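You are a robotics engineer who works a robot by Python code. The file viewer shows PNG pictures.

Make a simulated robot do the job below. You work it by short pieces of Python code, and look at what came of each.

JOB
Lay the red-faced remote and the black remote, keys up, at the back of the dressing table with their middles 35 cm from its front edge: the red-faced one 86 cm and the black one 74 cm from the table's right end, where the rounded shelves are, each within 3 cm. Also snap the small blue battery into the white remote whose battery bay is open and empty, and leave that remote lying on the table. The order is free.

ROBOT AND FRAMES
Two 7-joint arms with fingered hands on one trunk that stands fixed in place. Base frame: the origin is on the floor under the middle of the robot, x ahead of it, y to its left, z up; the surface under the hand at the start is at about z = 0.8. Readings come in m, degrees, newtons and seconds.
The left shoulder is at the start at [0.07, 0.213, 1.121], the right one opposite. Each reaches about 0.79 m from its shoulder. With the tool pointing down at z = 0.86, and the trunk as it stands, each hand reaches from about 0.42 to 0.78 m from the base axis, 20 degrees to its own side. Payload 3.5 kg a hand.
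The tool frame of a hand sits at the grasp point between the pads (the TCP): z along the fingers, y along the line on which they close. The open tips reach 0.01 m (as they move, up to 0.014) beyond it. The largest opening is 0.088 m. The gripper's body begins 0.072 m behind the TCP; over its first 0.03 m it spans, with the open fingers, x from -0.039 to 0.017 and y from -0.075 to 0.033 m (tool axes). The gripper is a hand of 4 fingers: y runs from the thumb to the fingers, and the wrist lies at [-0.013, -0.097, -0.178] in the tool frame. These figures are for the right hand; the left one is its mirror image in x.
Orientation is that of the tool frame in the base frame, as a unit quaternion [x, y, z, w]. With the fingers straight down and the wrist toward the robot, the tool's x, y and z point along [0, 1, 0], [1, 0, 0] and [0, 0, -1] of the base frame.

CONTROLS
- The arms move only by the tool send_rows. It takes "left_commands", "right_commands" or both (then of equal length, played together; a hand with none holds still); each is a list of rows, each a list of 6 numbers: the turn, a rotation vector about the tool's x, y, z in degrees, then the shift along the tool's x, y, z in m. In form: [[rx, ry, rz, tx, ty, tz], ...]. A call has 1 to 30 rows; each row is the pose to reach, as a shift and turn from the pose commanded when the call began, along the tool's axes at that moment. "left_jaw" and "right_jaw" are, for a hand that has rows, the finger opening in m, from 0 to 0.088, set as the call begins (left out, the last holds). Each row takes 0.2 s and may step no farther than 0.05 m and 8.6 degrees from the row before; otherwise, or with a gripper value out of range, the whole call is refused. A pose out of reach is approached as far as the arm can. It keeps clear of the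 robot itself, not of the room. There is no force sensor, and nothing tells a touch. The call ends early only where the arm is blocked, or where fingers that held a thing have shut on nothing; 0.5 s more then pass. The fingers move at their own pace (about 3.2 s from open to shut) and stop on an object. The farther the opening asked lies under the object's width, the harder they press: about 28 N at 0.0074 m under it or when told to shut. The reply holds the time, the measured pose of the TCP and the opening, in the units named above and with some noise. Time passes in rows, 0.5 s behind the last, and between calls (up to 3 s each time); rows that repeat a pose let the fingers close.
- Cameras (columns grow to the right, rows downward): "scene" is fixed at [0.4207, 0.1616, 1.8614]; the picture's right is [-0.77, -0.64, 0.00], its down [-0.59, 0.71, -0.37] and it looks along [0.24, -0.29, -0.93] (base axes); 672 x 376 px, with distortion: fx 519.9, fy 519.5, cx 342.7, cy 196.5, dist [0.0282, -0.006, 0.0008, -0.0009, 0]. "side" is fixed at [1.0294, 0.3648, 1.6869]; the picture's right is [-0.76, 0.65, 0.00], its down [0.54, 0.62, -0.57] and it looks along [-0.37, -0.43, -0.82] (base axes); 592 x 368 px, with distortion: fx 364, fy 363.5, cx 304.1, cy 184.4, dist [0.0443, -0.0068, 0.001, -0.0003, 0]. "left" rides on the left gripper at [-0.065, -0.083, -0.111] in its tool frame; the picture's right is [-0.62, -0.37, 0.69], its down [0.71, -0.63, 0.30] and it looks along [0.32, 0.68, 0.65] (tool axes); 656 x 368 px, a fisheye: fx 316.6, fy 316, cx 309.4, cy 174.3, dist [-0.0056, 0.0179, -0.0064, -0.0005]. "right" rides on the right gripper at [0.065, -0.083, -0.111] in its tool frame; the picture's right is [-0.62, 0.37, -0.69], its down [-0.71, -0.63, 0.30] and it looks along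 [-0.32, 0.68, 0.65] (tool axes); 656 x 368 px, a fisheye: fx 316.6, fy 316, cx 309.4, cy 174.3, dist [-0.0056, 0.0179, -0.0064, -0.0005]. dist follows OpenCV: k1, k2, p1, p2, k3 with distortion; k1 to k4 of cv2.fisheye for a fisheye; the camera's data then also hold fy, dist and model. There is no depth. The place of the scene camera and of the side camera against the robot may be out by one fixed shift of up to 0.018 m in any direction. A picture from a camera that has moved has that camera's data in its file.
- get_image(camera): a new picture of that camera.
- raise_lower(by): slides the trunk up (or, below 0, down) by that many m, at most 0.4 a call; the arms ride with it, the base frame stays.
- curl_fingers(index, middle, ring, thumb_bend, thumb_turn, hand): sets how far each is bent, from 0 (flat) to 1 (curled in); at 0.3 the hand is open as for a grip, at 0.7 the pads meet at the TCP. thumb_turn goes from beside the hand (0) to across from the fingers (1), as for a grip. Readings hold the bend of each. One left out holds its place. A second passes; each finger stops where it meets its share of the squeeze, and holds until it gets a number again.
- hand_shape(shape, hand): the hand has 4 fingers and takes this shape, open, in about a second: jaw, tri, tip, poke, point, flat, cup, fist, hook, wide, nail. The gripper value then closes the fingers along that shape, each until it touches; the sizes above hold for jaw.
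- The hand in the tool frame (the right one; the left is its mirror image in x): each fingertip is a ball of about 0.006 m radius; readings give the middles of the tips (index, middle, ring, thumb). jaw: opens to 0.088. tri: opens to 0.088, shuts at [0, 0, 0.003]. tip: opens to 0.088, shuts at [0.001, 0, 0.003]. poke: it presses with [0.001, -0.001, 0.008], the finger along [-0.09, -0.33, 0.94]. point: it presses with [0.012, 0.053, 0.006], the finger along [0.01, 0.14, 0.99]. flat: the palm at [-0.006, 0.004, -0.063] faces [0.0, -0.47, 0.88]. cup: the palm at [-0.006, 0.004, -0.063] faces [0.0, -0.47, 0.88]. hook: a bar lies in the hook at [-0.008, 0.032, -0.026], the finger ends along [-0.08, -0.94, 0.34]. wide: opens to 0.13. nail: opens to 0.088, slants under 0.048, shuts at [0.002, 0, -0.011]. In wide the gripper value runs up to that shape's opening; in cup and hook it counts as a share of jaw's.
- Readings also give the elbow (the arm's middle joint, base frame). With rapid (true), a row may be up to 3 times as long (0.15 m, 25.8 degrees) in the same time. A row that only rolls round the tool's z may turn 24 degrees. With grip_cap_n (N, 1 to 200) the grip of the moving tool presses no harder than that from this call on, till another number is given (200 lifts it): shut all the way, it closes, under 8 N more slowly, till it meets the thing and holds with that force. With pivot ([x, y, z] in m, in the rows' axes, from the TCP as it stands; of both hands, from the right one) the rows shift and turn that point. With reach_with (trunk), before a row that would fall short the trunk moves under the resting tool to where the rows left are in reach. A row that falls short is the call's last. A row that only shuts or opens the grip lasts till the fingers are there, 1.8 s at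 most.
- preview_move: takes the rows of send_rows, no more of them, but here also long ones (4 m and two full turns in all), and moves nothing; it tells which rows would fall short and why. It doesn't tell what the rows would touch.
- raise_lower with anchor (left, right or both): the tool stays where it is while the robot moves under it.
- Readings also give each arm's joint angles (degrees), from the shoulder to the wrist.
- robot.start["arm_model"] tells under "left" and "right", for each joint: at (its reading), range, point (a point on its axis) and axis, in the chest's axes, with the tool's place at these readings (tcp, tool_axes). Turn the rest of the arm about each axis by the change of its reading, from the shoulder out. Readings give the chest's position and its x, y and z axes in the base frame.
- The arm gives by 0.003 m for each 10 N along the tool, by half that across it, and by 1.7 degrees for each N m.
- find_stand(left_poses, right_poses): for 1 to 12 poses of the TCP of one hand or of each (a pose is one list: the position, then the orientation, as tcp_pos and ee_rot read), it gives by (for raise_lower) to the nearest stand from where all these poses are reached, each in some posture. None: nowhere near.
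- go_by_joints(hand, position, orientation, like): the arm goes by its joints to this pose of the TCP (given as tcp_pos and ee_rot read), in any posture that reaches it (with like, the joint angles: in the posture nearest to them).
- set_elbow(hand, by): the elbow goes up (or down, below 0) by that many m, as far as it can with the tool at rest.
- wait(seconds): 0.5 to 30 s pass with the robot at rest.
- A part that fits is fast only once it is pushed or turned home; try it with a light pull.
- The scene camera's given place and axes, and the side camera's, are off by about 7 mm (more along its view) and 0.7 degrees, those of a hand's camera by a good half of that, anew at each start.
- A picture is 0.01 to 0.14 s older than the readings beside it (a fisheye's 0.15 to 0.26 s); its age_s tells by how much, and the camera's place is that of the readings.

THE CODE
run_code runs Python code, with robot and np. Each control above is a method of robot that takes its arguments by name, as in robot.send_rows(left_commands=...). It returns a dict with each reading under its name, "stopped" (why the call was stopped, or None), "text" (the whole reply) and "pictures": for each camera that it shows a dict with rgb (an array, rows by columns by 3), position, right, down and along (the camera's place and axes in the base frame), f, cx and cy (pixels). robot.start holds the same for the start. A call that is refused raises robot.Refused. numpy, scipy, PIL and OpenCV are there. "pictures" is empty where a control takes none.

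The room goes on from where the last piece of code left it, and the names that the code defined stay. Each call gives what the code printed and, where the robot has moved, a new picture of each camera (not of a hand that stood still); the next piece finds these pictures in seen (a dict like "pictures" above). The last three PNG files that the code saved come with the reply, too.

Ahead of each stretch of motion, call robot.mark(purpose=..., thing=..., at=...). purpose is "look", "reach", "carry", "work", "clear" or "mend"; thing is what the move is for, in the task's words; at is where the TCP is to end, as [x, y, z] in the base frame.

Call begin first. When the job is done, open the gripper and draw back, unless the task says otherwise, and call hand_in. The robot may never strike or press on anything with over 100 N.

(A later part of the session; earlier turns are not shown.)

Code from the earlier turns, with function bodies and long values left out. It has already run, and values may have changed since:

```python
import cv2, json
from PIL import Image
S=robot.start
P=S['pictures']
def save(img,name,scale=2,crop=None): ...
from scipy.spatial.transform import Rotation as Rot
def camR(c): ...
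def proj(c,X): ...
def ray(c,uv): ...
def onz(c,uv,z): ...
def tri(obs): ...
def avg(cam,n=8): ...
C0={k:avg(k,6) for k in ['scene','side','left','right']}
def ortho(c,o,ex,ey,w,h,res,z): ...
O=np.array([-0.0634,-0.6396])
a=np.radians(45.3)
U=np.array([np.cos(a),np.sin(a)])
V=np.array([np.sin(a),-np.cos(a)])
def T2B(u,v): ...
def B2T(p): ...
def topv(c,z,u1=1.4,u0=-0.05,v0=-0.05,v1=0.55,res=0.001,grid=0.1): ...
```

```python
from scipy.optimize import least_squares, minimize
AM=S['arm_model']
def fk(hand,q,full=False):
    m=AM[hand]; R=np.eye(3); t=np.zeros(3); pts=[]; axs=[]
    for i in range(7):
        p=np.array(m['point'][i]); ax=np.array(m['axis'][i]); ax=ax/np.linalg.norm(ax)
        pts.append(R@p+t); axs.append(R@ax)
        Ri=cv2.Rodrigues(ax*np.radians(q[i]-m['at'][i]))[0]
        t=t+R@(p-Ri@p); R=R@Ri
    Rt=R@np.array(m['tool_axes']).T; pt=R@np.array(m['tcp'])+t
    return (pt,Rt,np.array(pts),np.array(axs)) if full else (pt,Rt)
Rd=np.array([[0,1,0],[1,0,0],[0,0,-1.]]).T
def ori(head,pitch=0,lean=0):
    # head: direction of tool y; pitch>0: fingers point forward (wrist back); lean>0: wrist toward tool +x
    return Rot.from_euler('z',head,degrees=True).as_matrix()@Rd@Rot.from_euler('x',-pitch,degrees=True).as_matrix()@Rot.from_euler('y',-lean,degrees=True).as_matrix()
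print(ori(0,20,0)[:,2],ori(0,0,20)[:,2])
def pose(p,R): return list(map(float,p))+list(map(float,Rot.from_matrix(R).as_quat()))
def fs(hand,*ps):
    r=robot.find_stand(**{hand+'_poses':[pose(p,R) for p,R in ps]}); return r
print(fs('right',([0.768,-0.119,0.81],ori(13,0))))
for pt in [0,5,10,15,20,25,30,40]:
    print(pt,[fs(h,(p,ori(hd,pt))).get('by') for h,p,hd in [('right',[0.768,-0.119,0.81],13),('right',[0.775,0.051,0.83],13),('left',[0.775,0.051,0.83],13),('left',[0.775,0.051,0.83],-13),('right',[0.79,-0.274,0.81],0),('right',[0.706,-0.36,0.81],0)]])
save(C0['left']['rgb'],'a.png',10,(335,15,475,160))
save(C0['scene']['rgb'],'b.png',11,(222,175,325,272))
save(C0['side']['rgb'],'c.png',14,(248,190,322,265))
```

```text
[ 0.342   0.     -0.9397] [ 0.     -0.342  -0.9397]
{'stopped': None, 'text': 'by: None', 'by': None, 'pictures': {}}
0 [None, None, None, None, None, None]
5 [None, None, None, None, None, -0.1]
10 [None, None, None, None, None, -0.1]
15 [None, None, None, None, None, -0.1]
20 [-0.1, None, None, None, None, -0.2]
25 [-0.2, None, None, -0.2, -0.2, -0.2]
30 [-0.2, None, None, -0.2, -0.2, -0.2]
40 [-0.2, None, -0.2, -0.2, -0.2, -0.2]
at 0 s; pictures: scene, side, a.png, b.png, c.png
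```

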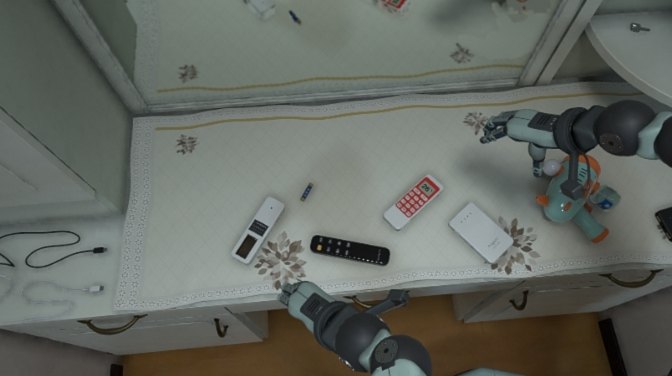

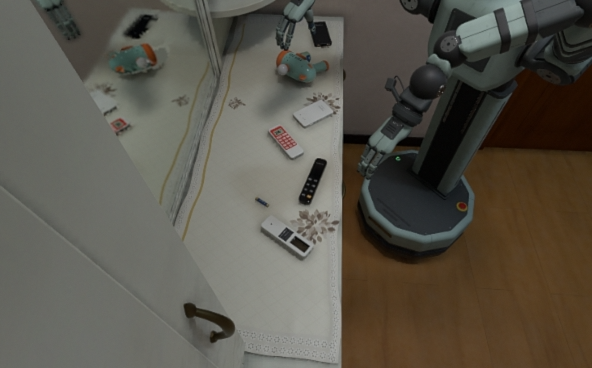

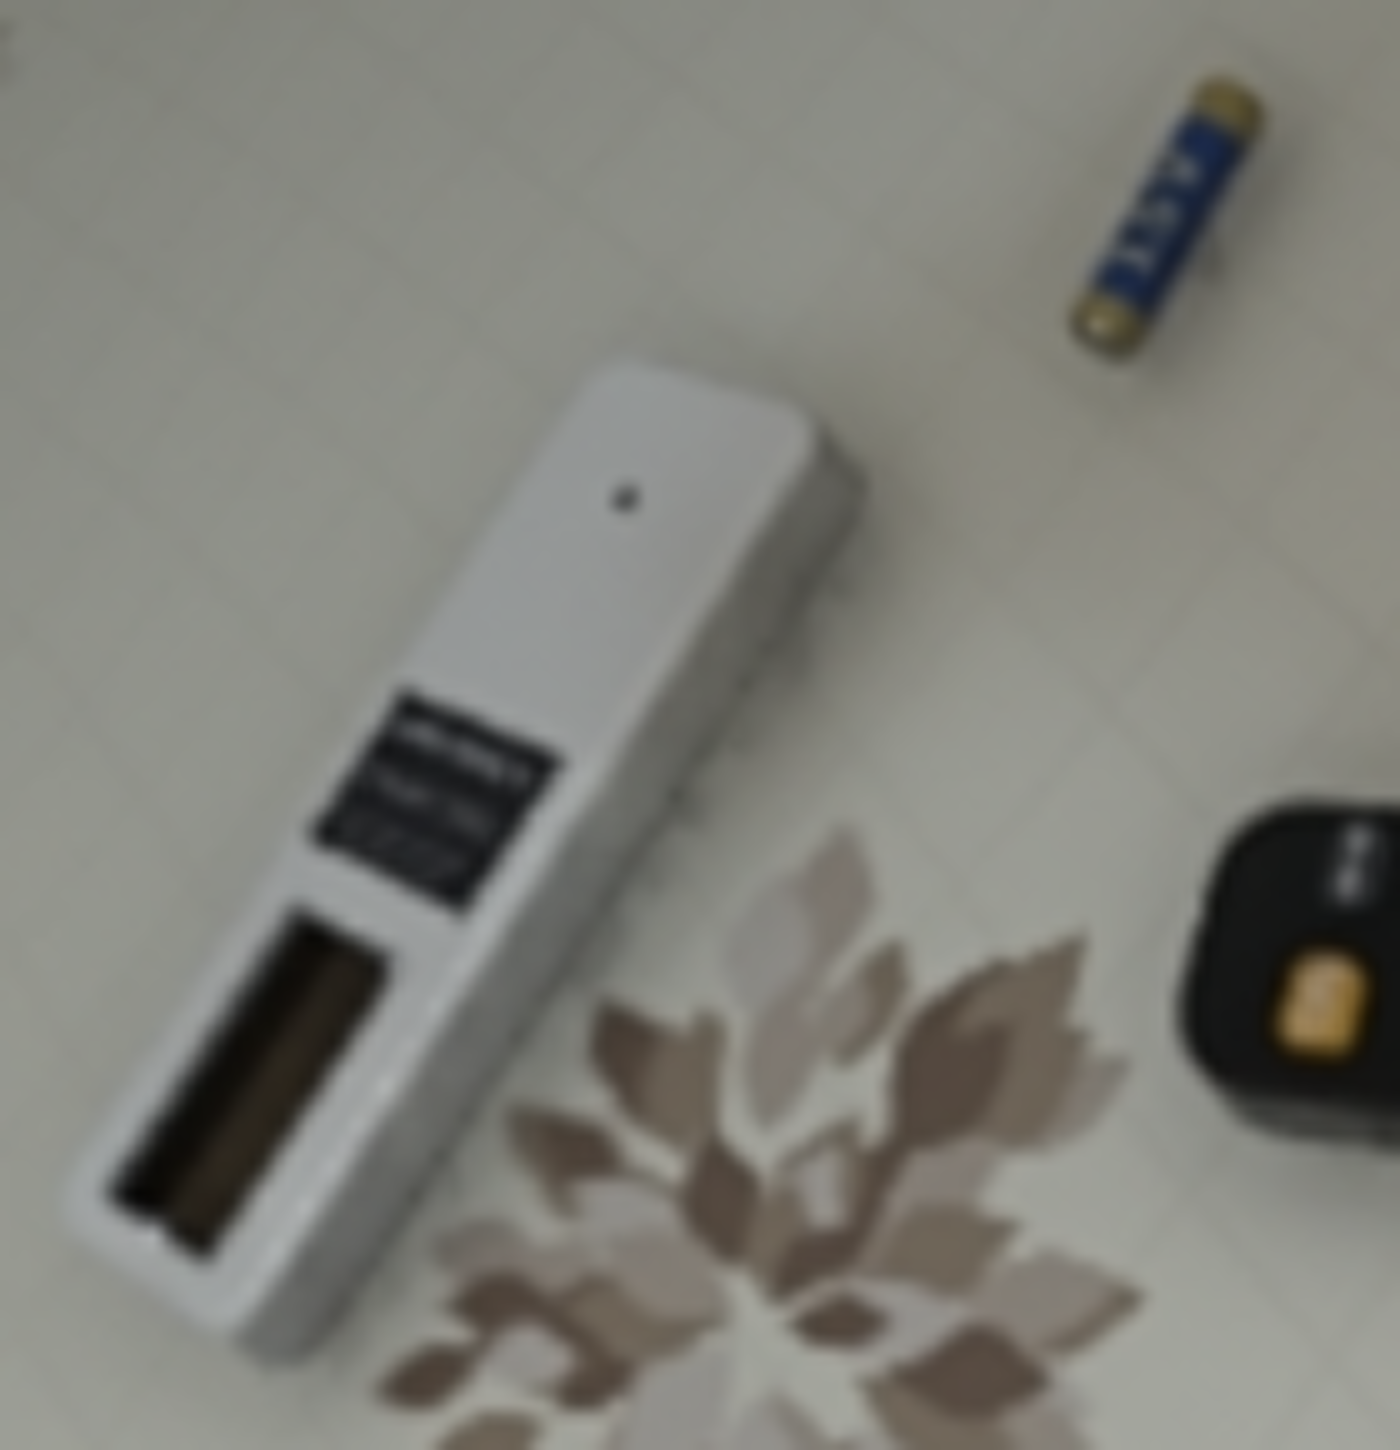

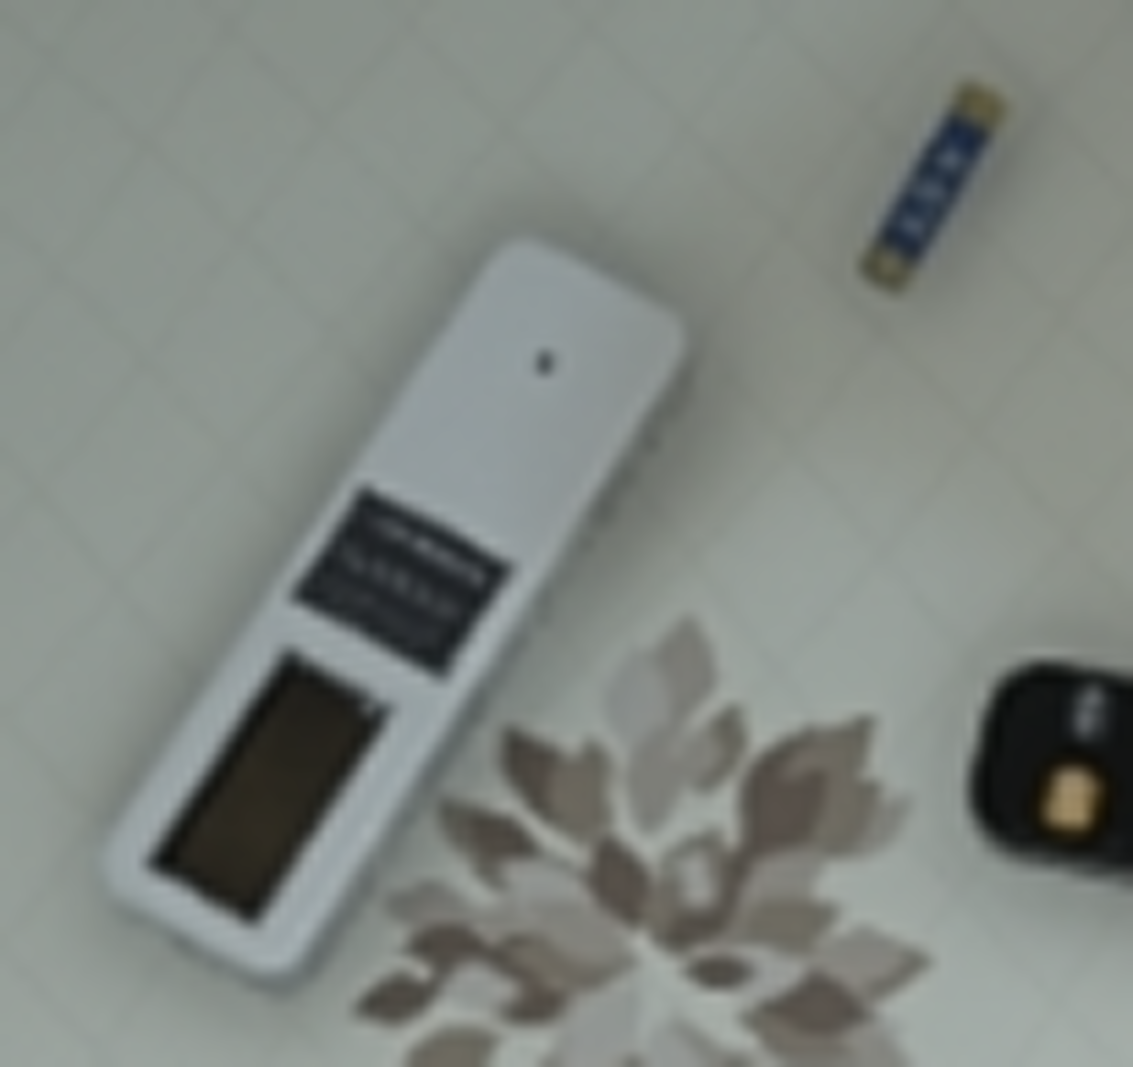

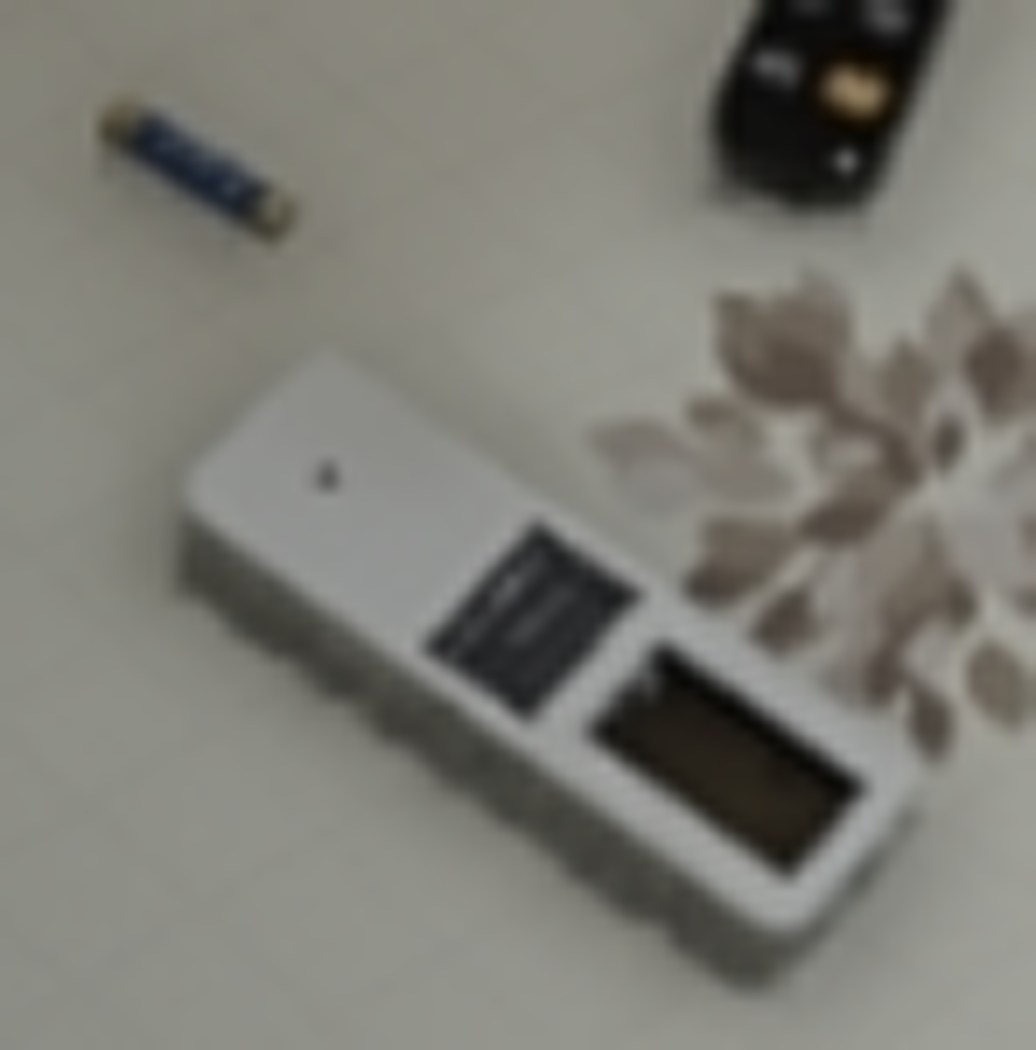

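```python
CMD={h:(np.array(S[h+'_tcp_pos']),Rot.from_quat(S[h+'_ee_rot']).as_matrix()) for h in ['left','right']}
def row(hand,p,R,base=None):
    p0,R0=base or CMD[hand]
    return list(map(float,np.r_[np.degrees(Rot.from_matrix(R0.T@R).as_rotvec()),R0.T@(np.asarray(p)-p0)]))
def pv(hand,*ps):
    return robot.preview_move(**{hand+'_commands':[row(hand,p,R) for p,R in ps]})
for pt in [0,5,10,15,20]:
    r=pv('right',([0.768,-0.119,0.81+0.15],ori(13,pt))); print(pt,r)
```

```text
0 {'stopped': None, 'text': 'right hand would fall short: row 1 (row 1: the arm is stretched; short by 0.02 m and 1.0 degrees; no clear posture reaches the last pose from here; it does with the tool turned by [7.0, -29.0, 0.0] degrees about the base axes; with reach_with the robot looks for a place from which the rows are in reach)\nright fingertips at the last pose, as now bent (base frame): [[0.814, -0.104, 0.959], [0.818, -0.117, 0.958], [0.821, -0.131, 0.961], [0.718, -0.131, 0.96]]', 'right hand would fall short': 'row 1 (row 1: the arm is stretched; short by 0.02 m and 1.0 degrees; no clear posture reaches the last pose from here; it does with the tool turned by [7.0, -29.0, 0.0] degrees about the base axes; with reach_with the robot looks for a place from which the rows are in reach)', 'right fingertips at the last pose, as now bent (base frame)': [[0.814, -0.104, 0.959], [0.818, -0.117, 0.958], [0.821, -0.131, 0.961], [0.718, -0.131, 0.96]], 'pictures': {}}
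5 {'stopped': None, 'text': 'every row is in reach\nright fingertips at the last pose, as now bent (base frame): [[0.814, -0.104, 0.964], [0.818, -0.117, 0.963], [0.821, -0.131, 0.966], [0.719, -0.131, 0.956]]', 'every row is in reach': '', 'right fingertips at the last pose, as now bent (base frame)': [[0.814, -0.104, 0.964], [0.818, -0.117, 0.963], [0.821, -0.131, 0.966], [0.719, -0.131, 0.956]], 'pictures': {}}
10 {'stopped': None, 'text': 'every row is in reach\nright fingertips at the last pose, as now bent (base frame): [[0.813, -0.104, 0.968], [0.818, -0.117, 0.967], [0.82, -0.131, 0.97], [0.719, -0.131, 0.952]]', 'every row is in reach': '', 'right fingertips at the last pose, as now bent (base frame)': [[0.813, -0.104, 0.968], [0.818, -0.117, 0.967], [0.82, -0.131, 0.97], [0.719, -0.131, 0.952]], 'pictures': {}}
15 {'stopped': None, 'text': 'every row is in reach\nright fingertips at the last pose, as now bent (base frame): [[0.813, -0.104, 0.972], [0.817, -0.117, 0.971], [0.819, -0.131, 0.974], [0.72, -0.13, 0.947]]', 'every row is in reach': '', 'right fingertips at the last pose, as now bent (base frame)': [[0.813, -0.104, 0.972], [0.817, -0.117, 0.971], [0.819, -0.131, 0.974], [0.72, -0.13, 0.947]], 'pictures': {}}
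20 {'stopped': None, 'text': 'every row is in reach\nright fingertips at the last pose, as now bent (base frame): [[0.811, -0.104, 0.976], [0.816, -0.118, 0.976], [0.818, -0.131, 0.979], [0.722, -0.13, 0.943]]', 'every row is in reach': '', 'right fingertips at the last pose, as now bent (base frame)': [[0.811, -0.104, 0.976], [0.816, -0.118, 0.976], [0.818, -0.131, 0.979], [0.722, -0.13, 0.943]], 'pictures': {}}
at 0 s; pictures: scene, side
```

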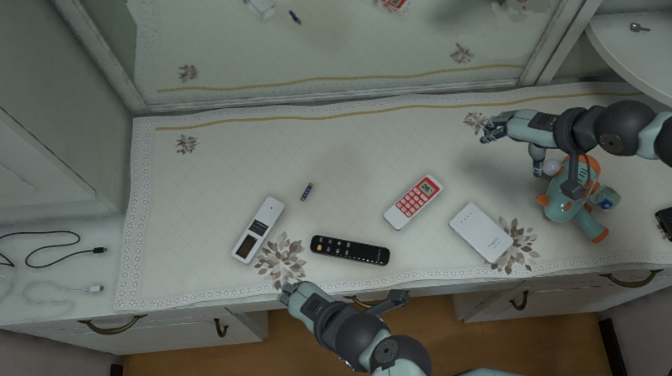

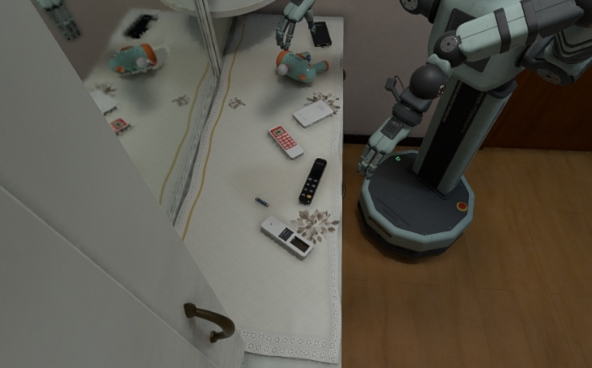

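```python
def adj(c,d):
    c2=dict(c); R=camR(c); c2['position']=c['position']+R@d[:3]; R2=R@cv2.Rodrigues(np.array(d[3:],float))[0]
    c2['right'],c2['down'],c2['along']=R2.T; return c2
DEL={k:np.zeros(6) for k in C0}
def patch(c,X,half,res):
    n=int(round(2*half/res))+1
    im=ortho(c,np.array(X[:2])+half*U+half*V,-U,-V,n,n,res,X[2]); return im
def match(cr,c,X,half=0.025,search=0.02,res=0.0005,blur=2):
    g=lambda im: cv2.GaussianBlur(im.astype(np.float32).mean(2),(0,0),blur)
    t=g(patch(cr,X,half,res)); s=g(patch(c,X,half+search,res))
    m=cv2.matchTemplate(s,t,cv2.TM_CCOEFF_NORMED); _,mx,_,(i,j)=cv2.minMaxLoc(m)
    if not(0<i<m.shape[1]-1 and 0<j<m.shape[0]-1): return None,0
    di=0.5*(m[j,i-1]-m[j,i+1])/(m[j,i-1]-2*m[j,i]+m[j,i+1]); dj=0.5*(m[j-1,i]-m[j+1,i])/(m[j-1,i]-2*m[j,i]+m[j+1,i])
    Y=np.array(X,float); Y[:2]+=-U*((i+di)*res-search)-V*((j+dj)*res-search)
    return proj(c,Y),mx
feat={ # name:(u,v,z,half,on table,cams)
 'fl1':(1.00,0.10,0.803,0.025,1,['side','left','right']),
 'fl2':(0.99,0.055,0.803,0.022,1,['side','left','right']),
 'fl3':(1.045,0.05,0.803,0.02,1,['side','left']),
 'fs1':(1.21,0.37,0.803,0.035,1,['left']),
 'fs2':(0.562,0.368,0.803,0.022,1,['side','right']),
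 'fr1':(0.495,0.07,0.803,0.022,1,['side']),
 'fr2':(0.512,0.118,0.803,0.016,1,['side','right']),
 'lab':(1.053,0.145,0.828,0.022,0,['side','left']),
 'dot':(1.022,0.187,0.828,0.009,0,['side','left','right']),
 'bk1':(0.915,0.093,0.823,0.018,0,['side','left','right']),
 'bk2':(0.88,0.083,0.823,0.016,0,['side','left','right']),
 'rd1':(0.686,0.203,0.82,0.018,0,['side','right']),
 'rd2':(0.745,0.16,0.82,0.018,0,['side','right','left']),
 'pb':(0.61,0.13,0.817,0.016,0,['side','right']),
}
TR={}
for n,(u,v,z,half,ot,cams) in feat.items():
    X=np.r_[T2B(u,v),z]; obs=[('scene',C0['scene'],proj(C0['scene'],X))]; sc=[]
    for k in cams:
        uv,mx=match(C0['scene'],C0[k],X,half); sc.append(round(mx,2))
        if mx>0.7: obs.append((k,C0[k],uv))
    if len(obs)>1:
        TR[n]=dict(obs=obs,table=ot); print(n,sc,tri([(c,uv) for k,c,uv in obs]))
def drawtips(c,st,hands,scale,crop):
    im=cv2.resize(np.ascontiguousarray(c['rgb'][crop[1]:crop[3],crop[0]:crop[2]]),None,fx=scale,fy=scale,interpolation=cv2.INTER_CUBIC)
    im=(255*(im/255.)**0.7).astype(np.uint8)
    for h in hands:
        p=np.array(st[h+'_tcp_pos']); R=Rot.from_quat(st[h+'_ee_rot']).as_matrix()
        for t in st[h+'_fingertips']:
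            X=p+R@np.array(t); d=X-c['position']; d/=np.linalg.norm(d); e1=np.cross(d,[0,0,1.]); e1/=np.linalg.norm(e1); e2=np.cross(d,e1)
            an=np.linspace(0,2*np.pi,24)[:,None]; uv=proj(c,X+0.006*(np.cos(an)*e1+np.sin(an)*e2))
            cv2.polylines(im,[np.round(((uv-crop[:2])+.5)*scale-.5).astype(np.int32)],True,(255,0,0),1)
    return im
Image.fromarray(np.hstack([drawtips(C0['left'],S,['left'],4,(230,120,410,368)),drawtips(C0['right'],S,['right'],4,(220,120,400,368))])).save('a.png')
Image.fromarray(np.vstack([np.hstack([drawtips(C0['scene'],S,['left'],7,(260,260,360,340)),drawtips(C0['scene'],S,['right'],7,(465,105,565,185))]),np.hstack([drawtips(C0['side'],S,['left'],7,(330,110,430,190)),drawtips(C0['side'],S,['right'],7,(250,0,350,80))])])).save('b.png')
```

```text
fl1 [0.99, 0.99, 0.99] (array([0.713 , 0.0022, 0.8079]), [array([-1.3, -0.8]), array([1.5, 0. ]), array([ 1.5, -1.1]), array([0.5, 0.6])])
fl2 [0.99, 0.99, 0.99] (array([0.6743, 0.0262, 0.8083]), [array([-1.3, -1. ]), array([ 1.5, -0. ]), array([ 1.6, -0.7]), array([0.4, 0.5])])
fl3 [0.99, 0.99] (array([0.7089, 0.068 , 0.807 ]), [array([-0.9, -1. ]), array([1.2, 0.1]), array([ 1.6, -0.8])])
fs1 [0.96] (array([ 1.0484, -0.0359,  0.8059]), [array([-0.9,  1.1]), array([ 0.7, -1.4])])
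fs2 [0.97, 0.99] (array([ 0.5999, -0.4983,  0.8014]), [array([-2.6, -1. ]), array([ 0.9, -0.2]), array([0.3, 2.7])])
fr1 [0.73] (array([ 0.3348, -0.3459,  0.7914]), [array([ 0.4, -1.5]), array([0.8, 0.5])])
fr2 [0.98, 0.99] (array([ 0.386 , -0.3602,  0.7992]), [array([-2.2, -1.4]), array([1.2, 0.3]), array([1.3, 3.4])])
lab [0.96, 0.99] (array([0.7831, 0.0071, 0.8273]), [array([-1. , -0.6]), array([1.2, 0.3]), array([ 1.7, -1.6])])
dot [0.95, 0.98, 0.96] (array([ 0.7913, -0.0428,  0.8279]), [array([-1.6, -0.2]), array([1.6, 0.1]), array([ 1.4, -1.6]), array([0.8, 0.8])])
bk1 [0.97, 0.97, 0.85] (array([ 0.6498, -0.0531,  0.8271]), [array([-1.8, -1.1]), array([1.4, 0.2]), array([ 2.7, -2. ]), array([-0.3,  0.5])])
bk2 [0.94, 0.94, 0.89] (array([ 0.6186, -0.0706,  0.8273]), [array([-2.1, -1.1]), array([1.4, 0.2]), array([ 3.2, -1.6]), array([-0. ,  0.7])])
rd1 [0.91, 0.97] (array([ 0.5682, -0.2921,  0.8236]), [array([-2.3, -1.1]), array([ 1.3, -0.2]), array([0.9, 2.7])])
rd2 [0.94, 0.97, 0.97] (array([ 0.5797, -0.2189,  0.8244]), [array([-2.8, -1. ]), array([1.2, 0.4]), array([0.8, 1.5]), array([ 3.5, -1. ])])
pb [0.81, 0.95] (array([ 0.4637, -0.2959,  0.8196]), [array([-2.3, -1.5]), array([1.5, 0. ]), array([1.3, 3.3])])
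at 0 s; pictures: a.png, b.png
```

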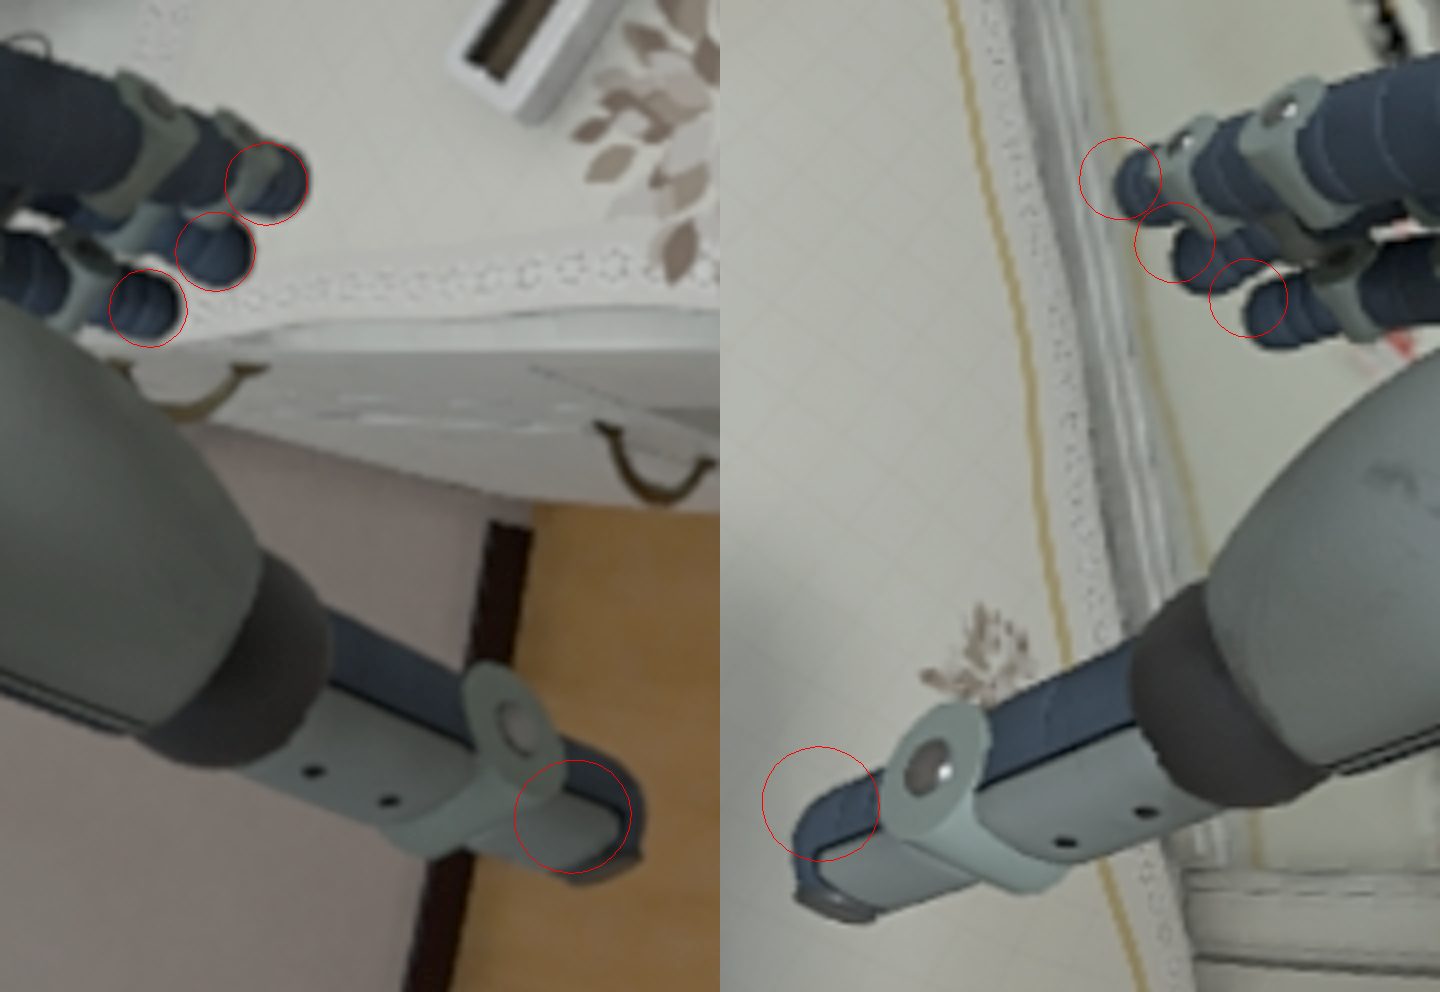

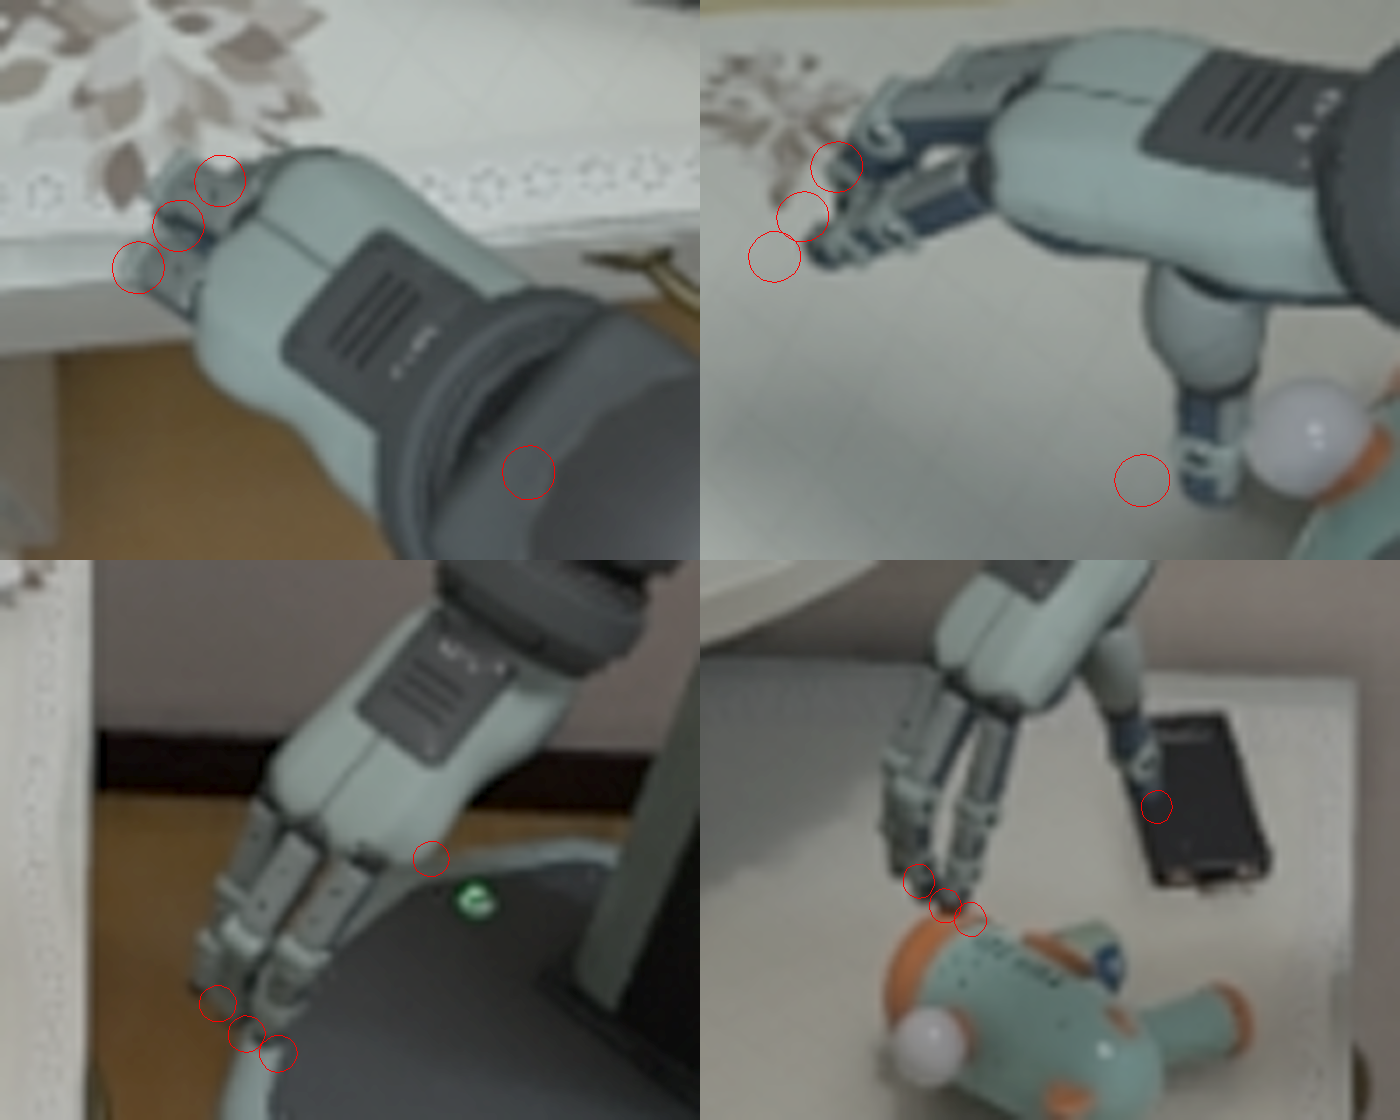

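```python
def px(x,y,o,s): return np.array([(x+.5)/s-.5+o[0],(y+.5)/s-.5+o[1]])
TIPJ=np.array([[0.005,0.0487,0.002],[-0.009,0.0497,0.0033],[-0.023,0.05,0],[0,-0.0503,0.0012]])
def tipsW(st,h,T=None):
    T=np.array(st[h+'_fingertips']) if T is None else T
    return np.array(st[h+'_tcp_pos'])+T@Rot.from_quat(st[h+'_ee_rot']).as_matrix().T
# nominal hand-camera pose in the tool frame
HC={}
for h in ['left','right']:
    R=Rot.from_quat(S[h+'_ee_rot']).as_matrix(); c=dict(P[h]); c['position']=R.T@(P[h]['position']-np.array(S[h+'_tcp_pos'])); c['right'],c['down'],c['along']=(R.T@camR(P[h])).T; HC[h]=c; print(c['position'],camR(c).T)
KN=[]
for t,p_,sg in zip(TIPJ*[-1,1,1],[(273,182),(217,252),(145,306),(582,812)],[.7,.7,.7,2]): KN.append(('left',HC['left'],t,px(*p_,(230,120),4),sg))
for t,p_,sg in zip(TIPJ,[(433,187),(488,258),(561,314),(137,848)],[.7,.7,.7,2]): KN.append(('right',HC['right'],t,px(*p_,(220,120),4),sg))
W=tipsW(S,'right',TIPJ)
KN+=[('scene',C0['scene'],W[0],px(128,246,(465,105),7),1),('scene',C0['scene'],W[3],px(505,478,(465,105),7),1),('side',C0['side'],W[0],px(252,333,(250,0),7),1),('side',C0['side'],W[3],px(445,222,(250,0),7),1.5)]
TR.pop('fr1',None)
def ba(TR,KN,verbose=True):
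    names=list(TR); ks=['scene','side','left','right']
    x0=np.r_[np.zeros(24),0.803,np.concatenate([tri([(c,uv) for k,c,uv in TR[n]['obs']])[0] for n in names])]
    def res(x):
        D={k:x[6*i:6*i+6] for i,k in enumerate(ks)}; r=[]; cache={}
        def A(k,c):
            if id(c) not in cache: cache[id(c)]=adj(c,D[k])
            return cache[id(c)]
        for k in ks:
            sp,sa=(0.011,0.7) if k in('scene','side') else (0.003,0.35)
            r+=list(D[k][:3]/sp)+list(D[k][3:]/np.radians(sa))
        for i,n in enumerate(names):
            X=x[25+3*i:28+3*i]
            for k,c,uv in TR[n]['obs']: r+=list((proj(A(k,c),X)-uv)/(0.3 if k in('scene','side') else 0.6))
            if TR[n]['table']: r.append((X[2]-x[24])/0.0005)
        for k,c,X,uv,sg in KN: r+=list((proj(A(k,c),X)-uv)/sg)
        return np.array(r)
    s=least_squares(res,x0,loss='soft_l1',x_scale=0.01); x=s.x
    cov=np.linalg.inv(s.jac.T@s.jac); sd=np.sqrt(np.diag(cov))
    D={k:x[6*i:6*i+6] for i,k in enumerate(ks)}; PT={n:x[25+3*i:28+3*i] for i,n in enumerate(names)}
    if verbose:
        for k in ks: print(k,D[k][:3]*1000,np.degrees(D[k][3:]))
        print('z',x[24],sd[24],'rms',np.sqrt(np.mean(s.fun**2)))
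        for i,n in enumerate(names): print(n,PT[n],sd[25+3*i:28+3*i],[round(float(np.linalg.norm(proj(adj(c,D[k]),PT[n])-uv)),1) for k,c,uv in TR[n]['obs']])
        print([np.round(proj(adj(c,D[k]),X)-uv,1) for k,c,X,uv,sg in KN])
    return D,x[24],PT
DEL,ZT,PT=ba(TR,KN)
A0={k:adj(C0[k],DEL[k]) for k in C0}
```

```text
[-0.0657 -0.083  -0.1113] [[-0.6198 -0.3676  0.6933]
 [ 0.7147 -0.6293  0.3052]
 [ 0.3241  0.6847  0.6528]]
[ 0.0645 -0.0831 -0.1115] [[-0.6189  0.3677 -0.6941]
 [-0.7148 -0.63    0.3036]
 [-0.3257  0.684   0.6527]]
scene [-6.4426  0.8234 13.6865] [ 0.0145 -0.1676 -0.1596]
side [ 1.6755 12.4205  2.1107] [0.2754 0.0987 0.3566]
left [-0.4111  0.5499  0.9002] [ 0.0718 -0.0314  0.2034]
right [-4.4945 -1.7712  5.2139] [0.0092 0.0875 0.1361]
z 0.802578028203324 0.0027492269959527235 rms 0.39694235453888205
fl1 [0.7175 0.0054 0.8026] [0.0022 0.0012 0.0028] [0.0, 0.1, 0.2, 0.3]
fl2 [0.6789 0.0296 0.8026] [0.002  0.0012 0.0028] [0.0, 0.0, 0.2, 0.2]
fl3 [0.7135 0.0719 0.8026] [0.0023 0.0014 0.0028] [0.0, 0.0, 0.1]
fs1 [ 1.0536 -0.0335  0.8025] [0.0046 0.0016 0.0028] [0.0, 0.3]
fs2 [ 0.603  -0.4886  0.8026] [0.002  0.0026 0.0028] [0.0, 0.0, 0.1]
fr2 [ 0.3922 -0.3508  0.8025] [0.0014 0.0016 0.0028] [0.1, 0.1, 0.2]
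lab [0.7871 0.011  0.824 ] [0.0026 0.0012 0.0027] [0.1, 0.1, 0.1]
dot [ 0.7954 -0.0398  0.8235] [0.0026 0.0011 0.0028] [0.1, 0.1, 0.1, 0.6]
bk1 [ 0.6538 -0.0497  0.822 ] [0.0018 0.001  0.0027] [0.0, 0.1, 0.3, 0.8]
bk2 [ 0.6225 -0.0673  0.8223] [0.0017 0.0009 0.0027] [0.1, 0.1, 0.1, 0.5]
rd1 [ 0.5723 -0.2861  0.8211] [0.0015 0.0012 0.0027] [0.1, 0.1, 0.1]
rd2 [ 0.5827 -0.2147  0.8221] [0.0015 0.001  0.0027] [0.0, 0.1, 0.2, 0.2]
pb [ 0.4685 -0.2892  0.8183] [0.0013 0.0013 0.003 ] [0.0, 0.1, 0.1]
[array([-0.6,  0.1]), array([ 0.2, -0.7]), array([0.6, 0.2]), array([-1.4,  0.8]), array([0.5, 0.4]), array([-0. , -0.5]), array([-0.4,  0. ]), array([-0.4,  0.1]), array([0.1, 0.3]), array([0. , 0.1]), array([0.3, 0.7]), array([-0.6,  0.7])]
at 0 s; pictures: none, as the robot has not moved
```

```python
# table edges from side camera (sub-pixel)
g=C0['side']['rgb'].astype(float)[...,1]
def edge1(v,i0):
    d=np.abs(np.diff(v)); k=d.argmax(); w=d[max(k-2,0):k+3]; return i0+.5+np.sum(w*np.arange(max(k-2,0),max(k-2,0)+len(w)))/w.sum()
fe=[(edge1(g[r,338:349],338),r) for r in [22,30,40,50,95,110,130,160,220,260,300,340,360]]
re_=[(c,edge1(g[10:20,c],10)) for c in [262,270,278,320,328,336,340]]
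FE=onz(A0['side'],fe,ZT-0.001); RE=onz(A0['side'],re_,ZT-0.001)
print(np.array(re_))
m=FE[:,:2].mean(0); d=np.linalg.svd(FE[:,:2]-m)[2][0]; d*=np.sign(d[0]); print(np.degrees(np.arctan2(d[1],d[0])))
U=d; V=np.array([d[1],-d[0]]); O=m+U*np.mean((RE[:,:2]-m)@U); print(O,B2T(FE),B2T(RE))
print('targets',T2B(.86,.35),T2B(.74,.35))
def basev(c,z,cx,cy,half=0.1,res=0.0003,grid=0.02,gam=1.0,hy=None):
    hy=hy or half
    h=int(round(2*half/res)); w=int(round(2*hy/res))
    im=ortho(c,(cx+half,cy+hy),(0,-1),(-1,0),w,h,res,z); im=(255*(im/255.)**gam).astype(np.uint8)
    if grid:
        for x in np.arange(np.ceil((cx-half)/grid)*grid,cx+half,grid):
            for y in np.arange(np.ceil((cy-hy)/grid)*grid,cy+hy,grid):
                cv2.drawMarker(im,(int(round((cy+hy-y)/res)),int(round((cx+half-x)/res))),(0,255,255),cv2.MARKER_CROSS,7,1)
            cv2.putText(im,'%.3f'%x,(2,int((cx+half-x)/res)+4),0,0.4,(255,255,0))
        for y in np.arange(np.ceil((cy-hy)/grid)*grid,cy+hy,grid): cv2.putText(im,'%.3f'%y,(int((cy+hy-y)/res)-18,12),0,0.4,(255,255,0))
    return im
Image.fromarray(np.vstack([np.hstack([basev(A0['scene'],0.821,0.58,-0.24),basev(A0['right'],0.821,0.58,-0.24)]),np.hstack([basev(A0['scene'],0.821,0.61,-0.07),basev(A0['left'],0.821,0.61,-0.07)])])).save('a.png')
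Image.fromarray(np.vstack([np.hstack([basev(A0['scene'],0.824,0.785,0.01),basev(A0['left'],0.824,0.785,0.01)]),np.hstack([basev(A0['scene'],0.808,0.768,-0.115,0.05,0.00015,0.01),basev(A0['left'],0.808,0.768,-0.115,0.05,0.00015,0.01)])])).save('b.png')
Image.fromarray(np.vstack([topv(A0['scene'],ZT),topv(A0['right'],ZT)])).save('c.png')
```

```text
[[262.      13.7308]
 [270.      14.5   ]
 [278.      14.5   ]
 [320.      15.7083]
 [328.      16.3222]
 [336.      16.6707]
 [340.      16.6429]]
45.038670350187246
[-0.0619 -0.6276] [[ 0.0387  0.    ]
 [ 0.0957 -0.0001]
 [ 0.164   0.001 ]
 [ 0.2288  0.0008]
 [ 0.4858 -0.0009]
 [ 0.5606 -0.0009]
 [ 0.6531 -0.0011]
 [ 0.7784  0.0002]
 [ 0.9889 -0.0001]
 [ 1.1054 -0.0002]
 [ 1.2069  0.0011]
 [ 1.2958  0.0004]
 [ 1.3361 -0.0003]] [[-0.0013  0.3472]
 [ 0.0022  0.3123]
 [-0.0001  0.2782]
 [-0.0022  0.0985]
 [ 0.0004  0.0643]
 [ 0.0011  0.0303]
 [-0.0001  0.0133]]
targets [ 0.7934 -0.2664] [ 0.7086 -0.3513]
at 0 s; pictures: a.png, b.png, c.png
```

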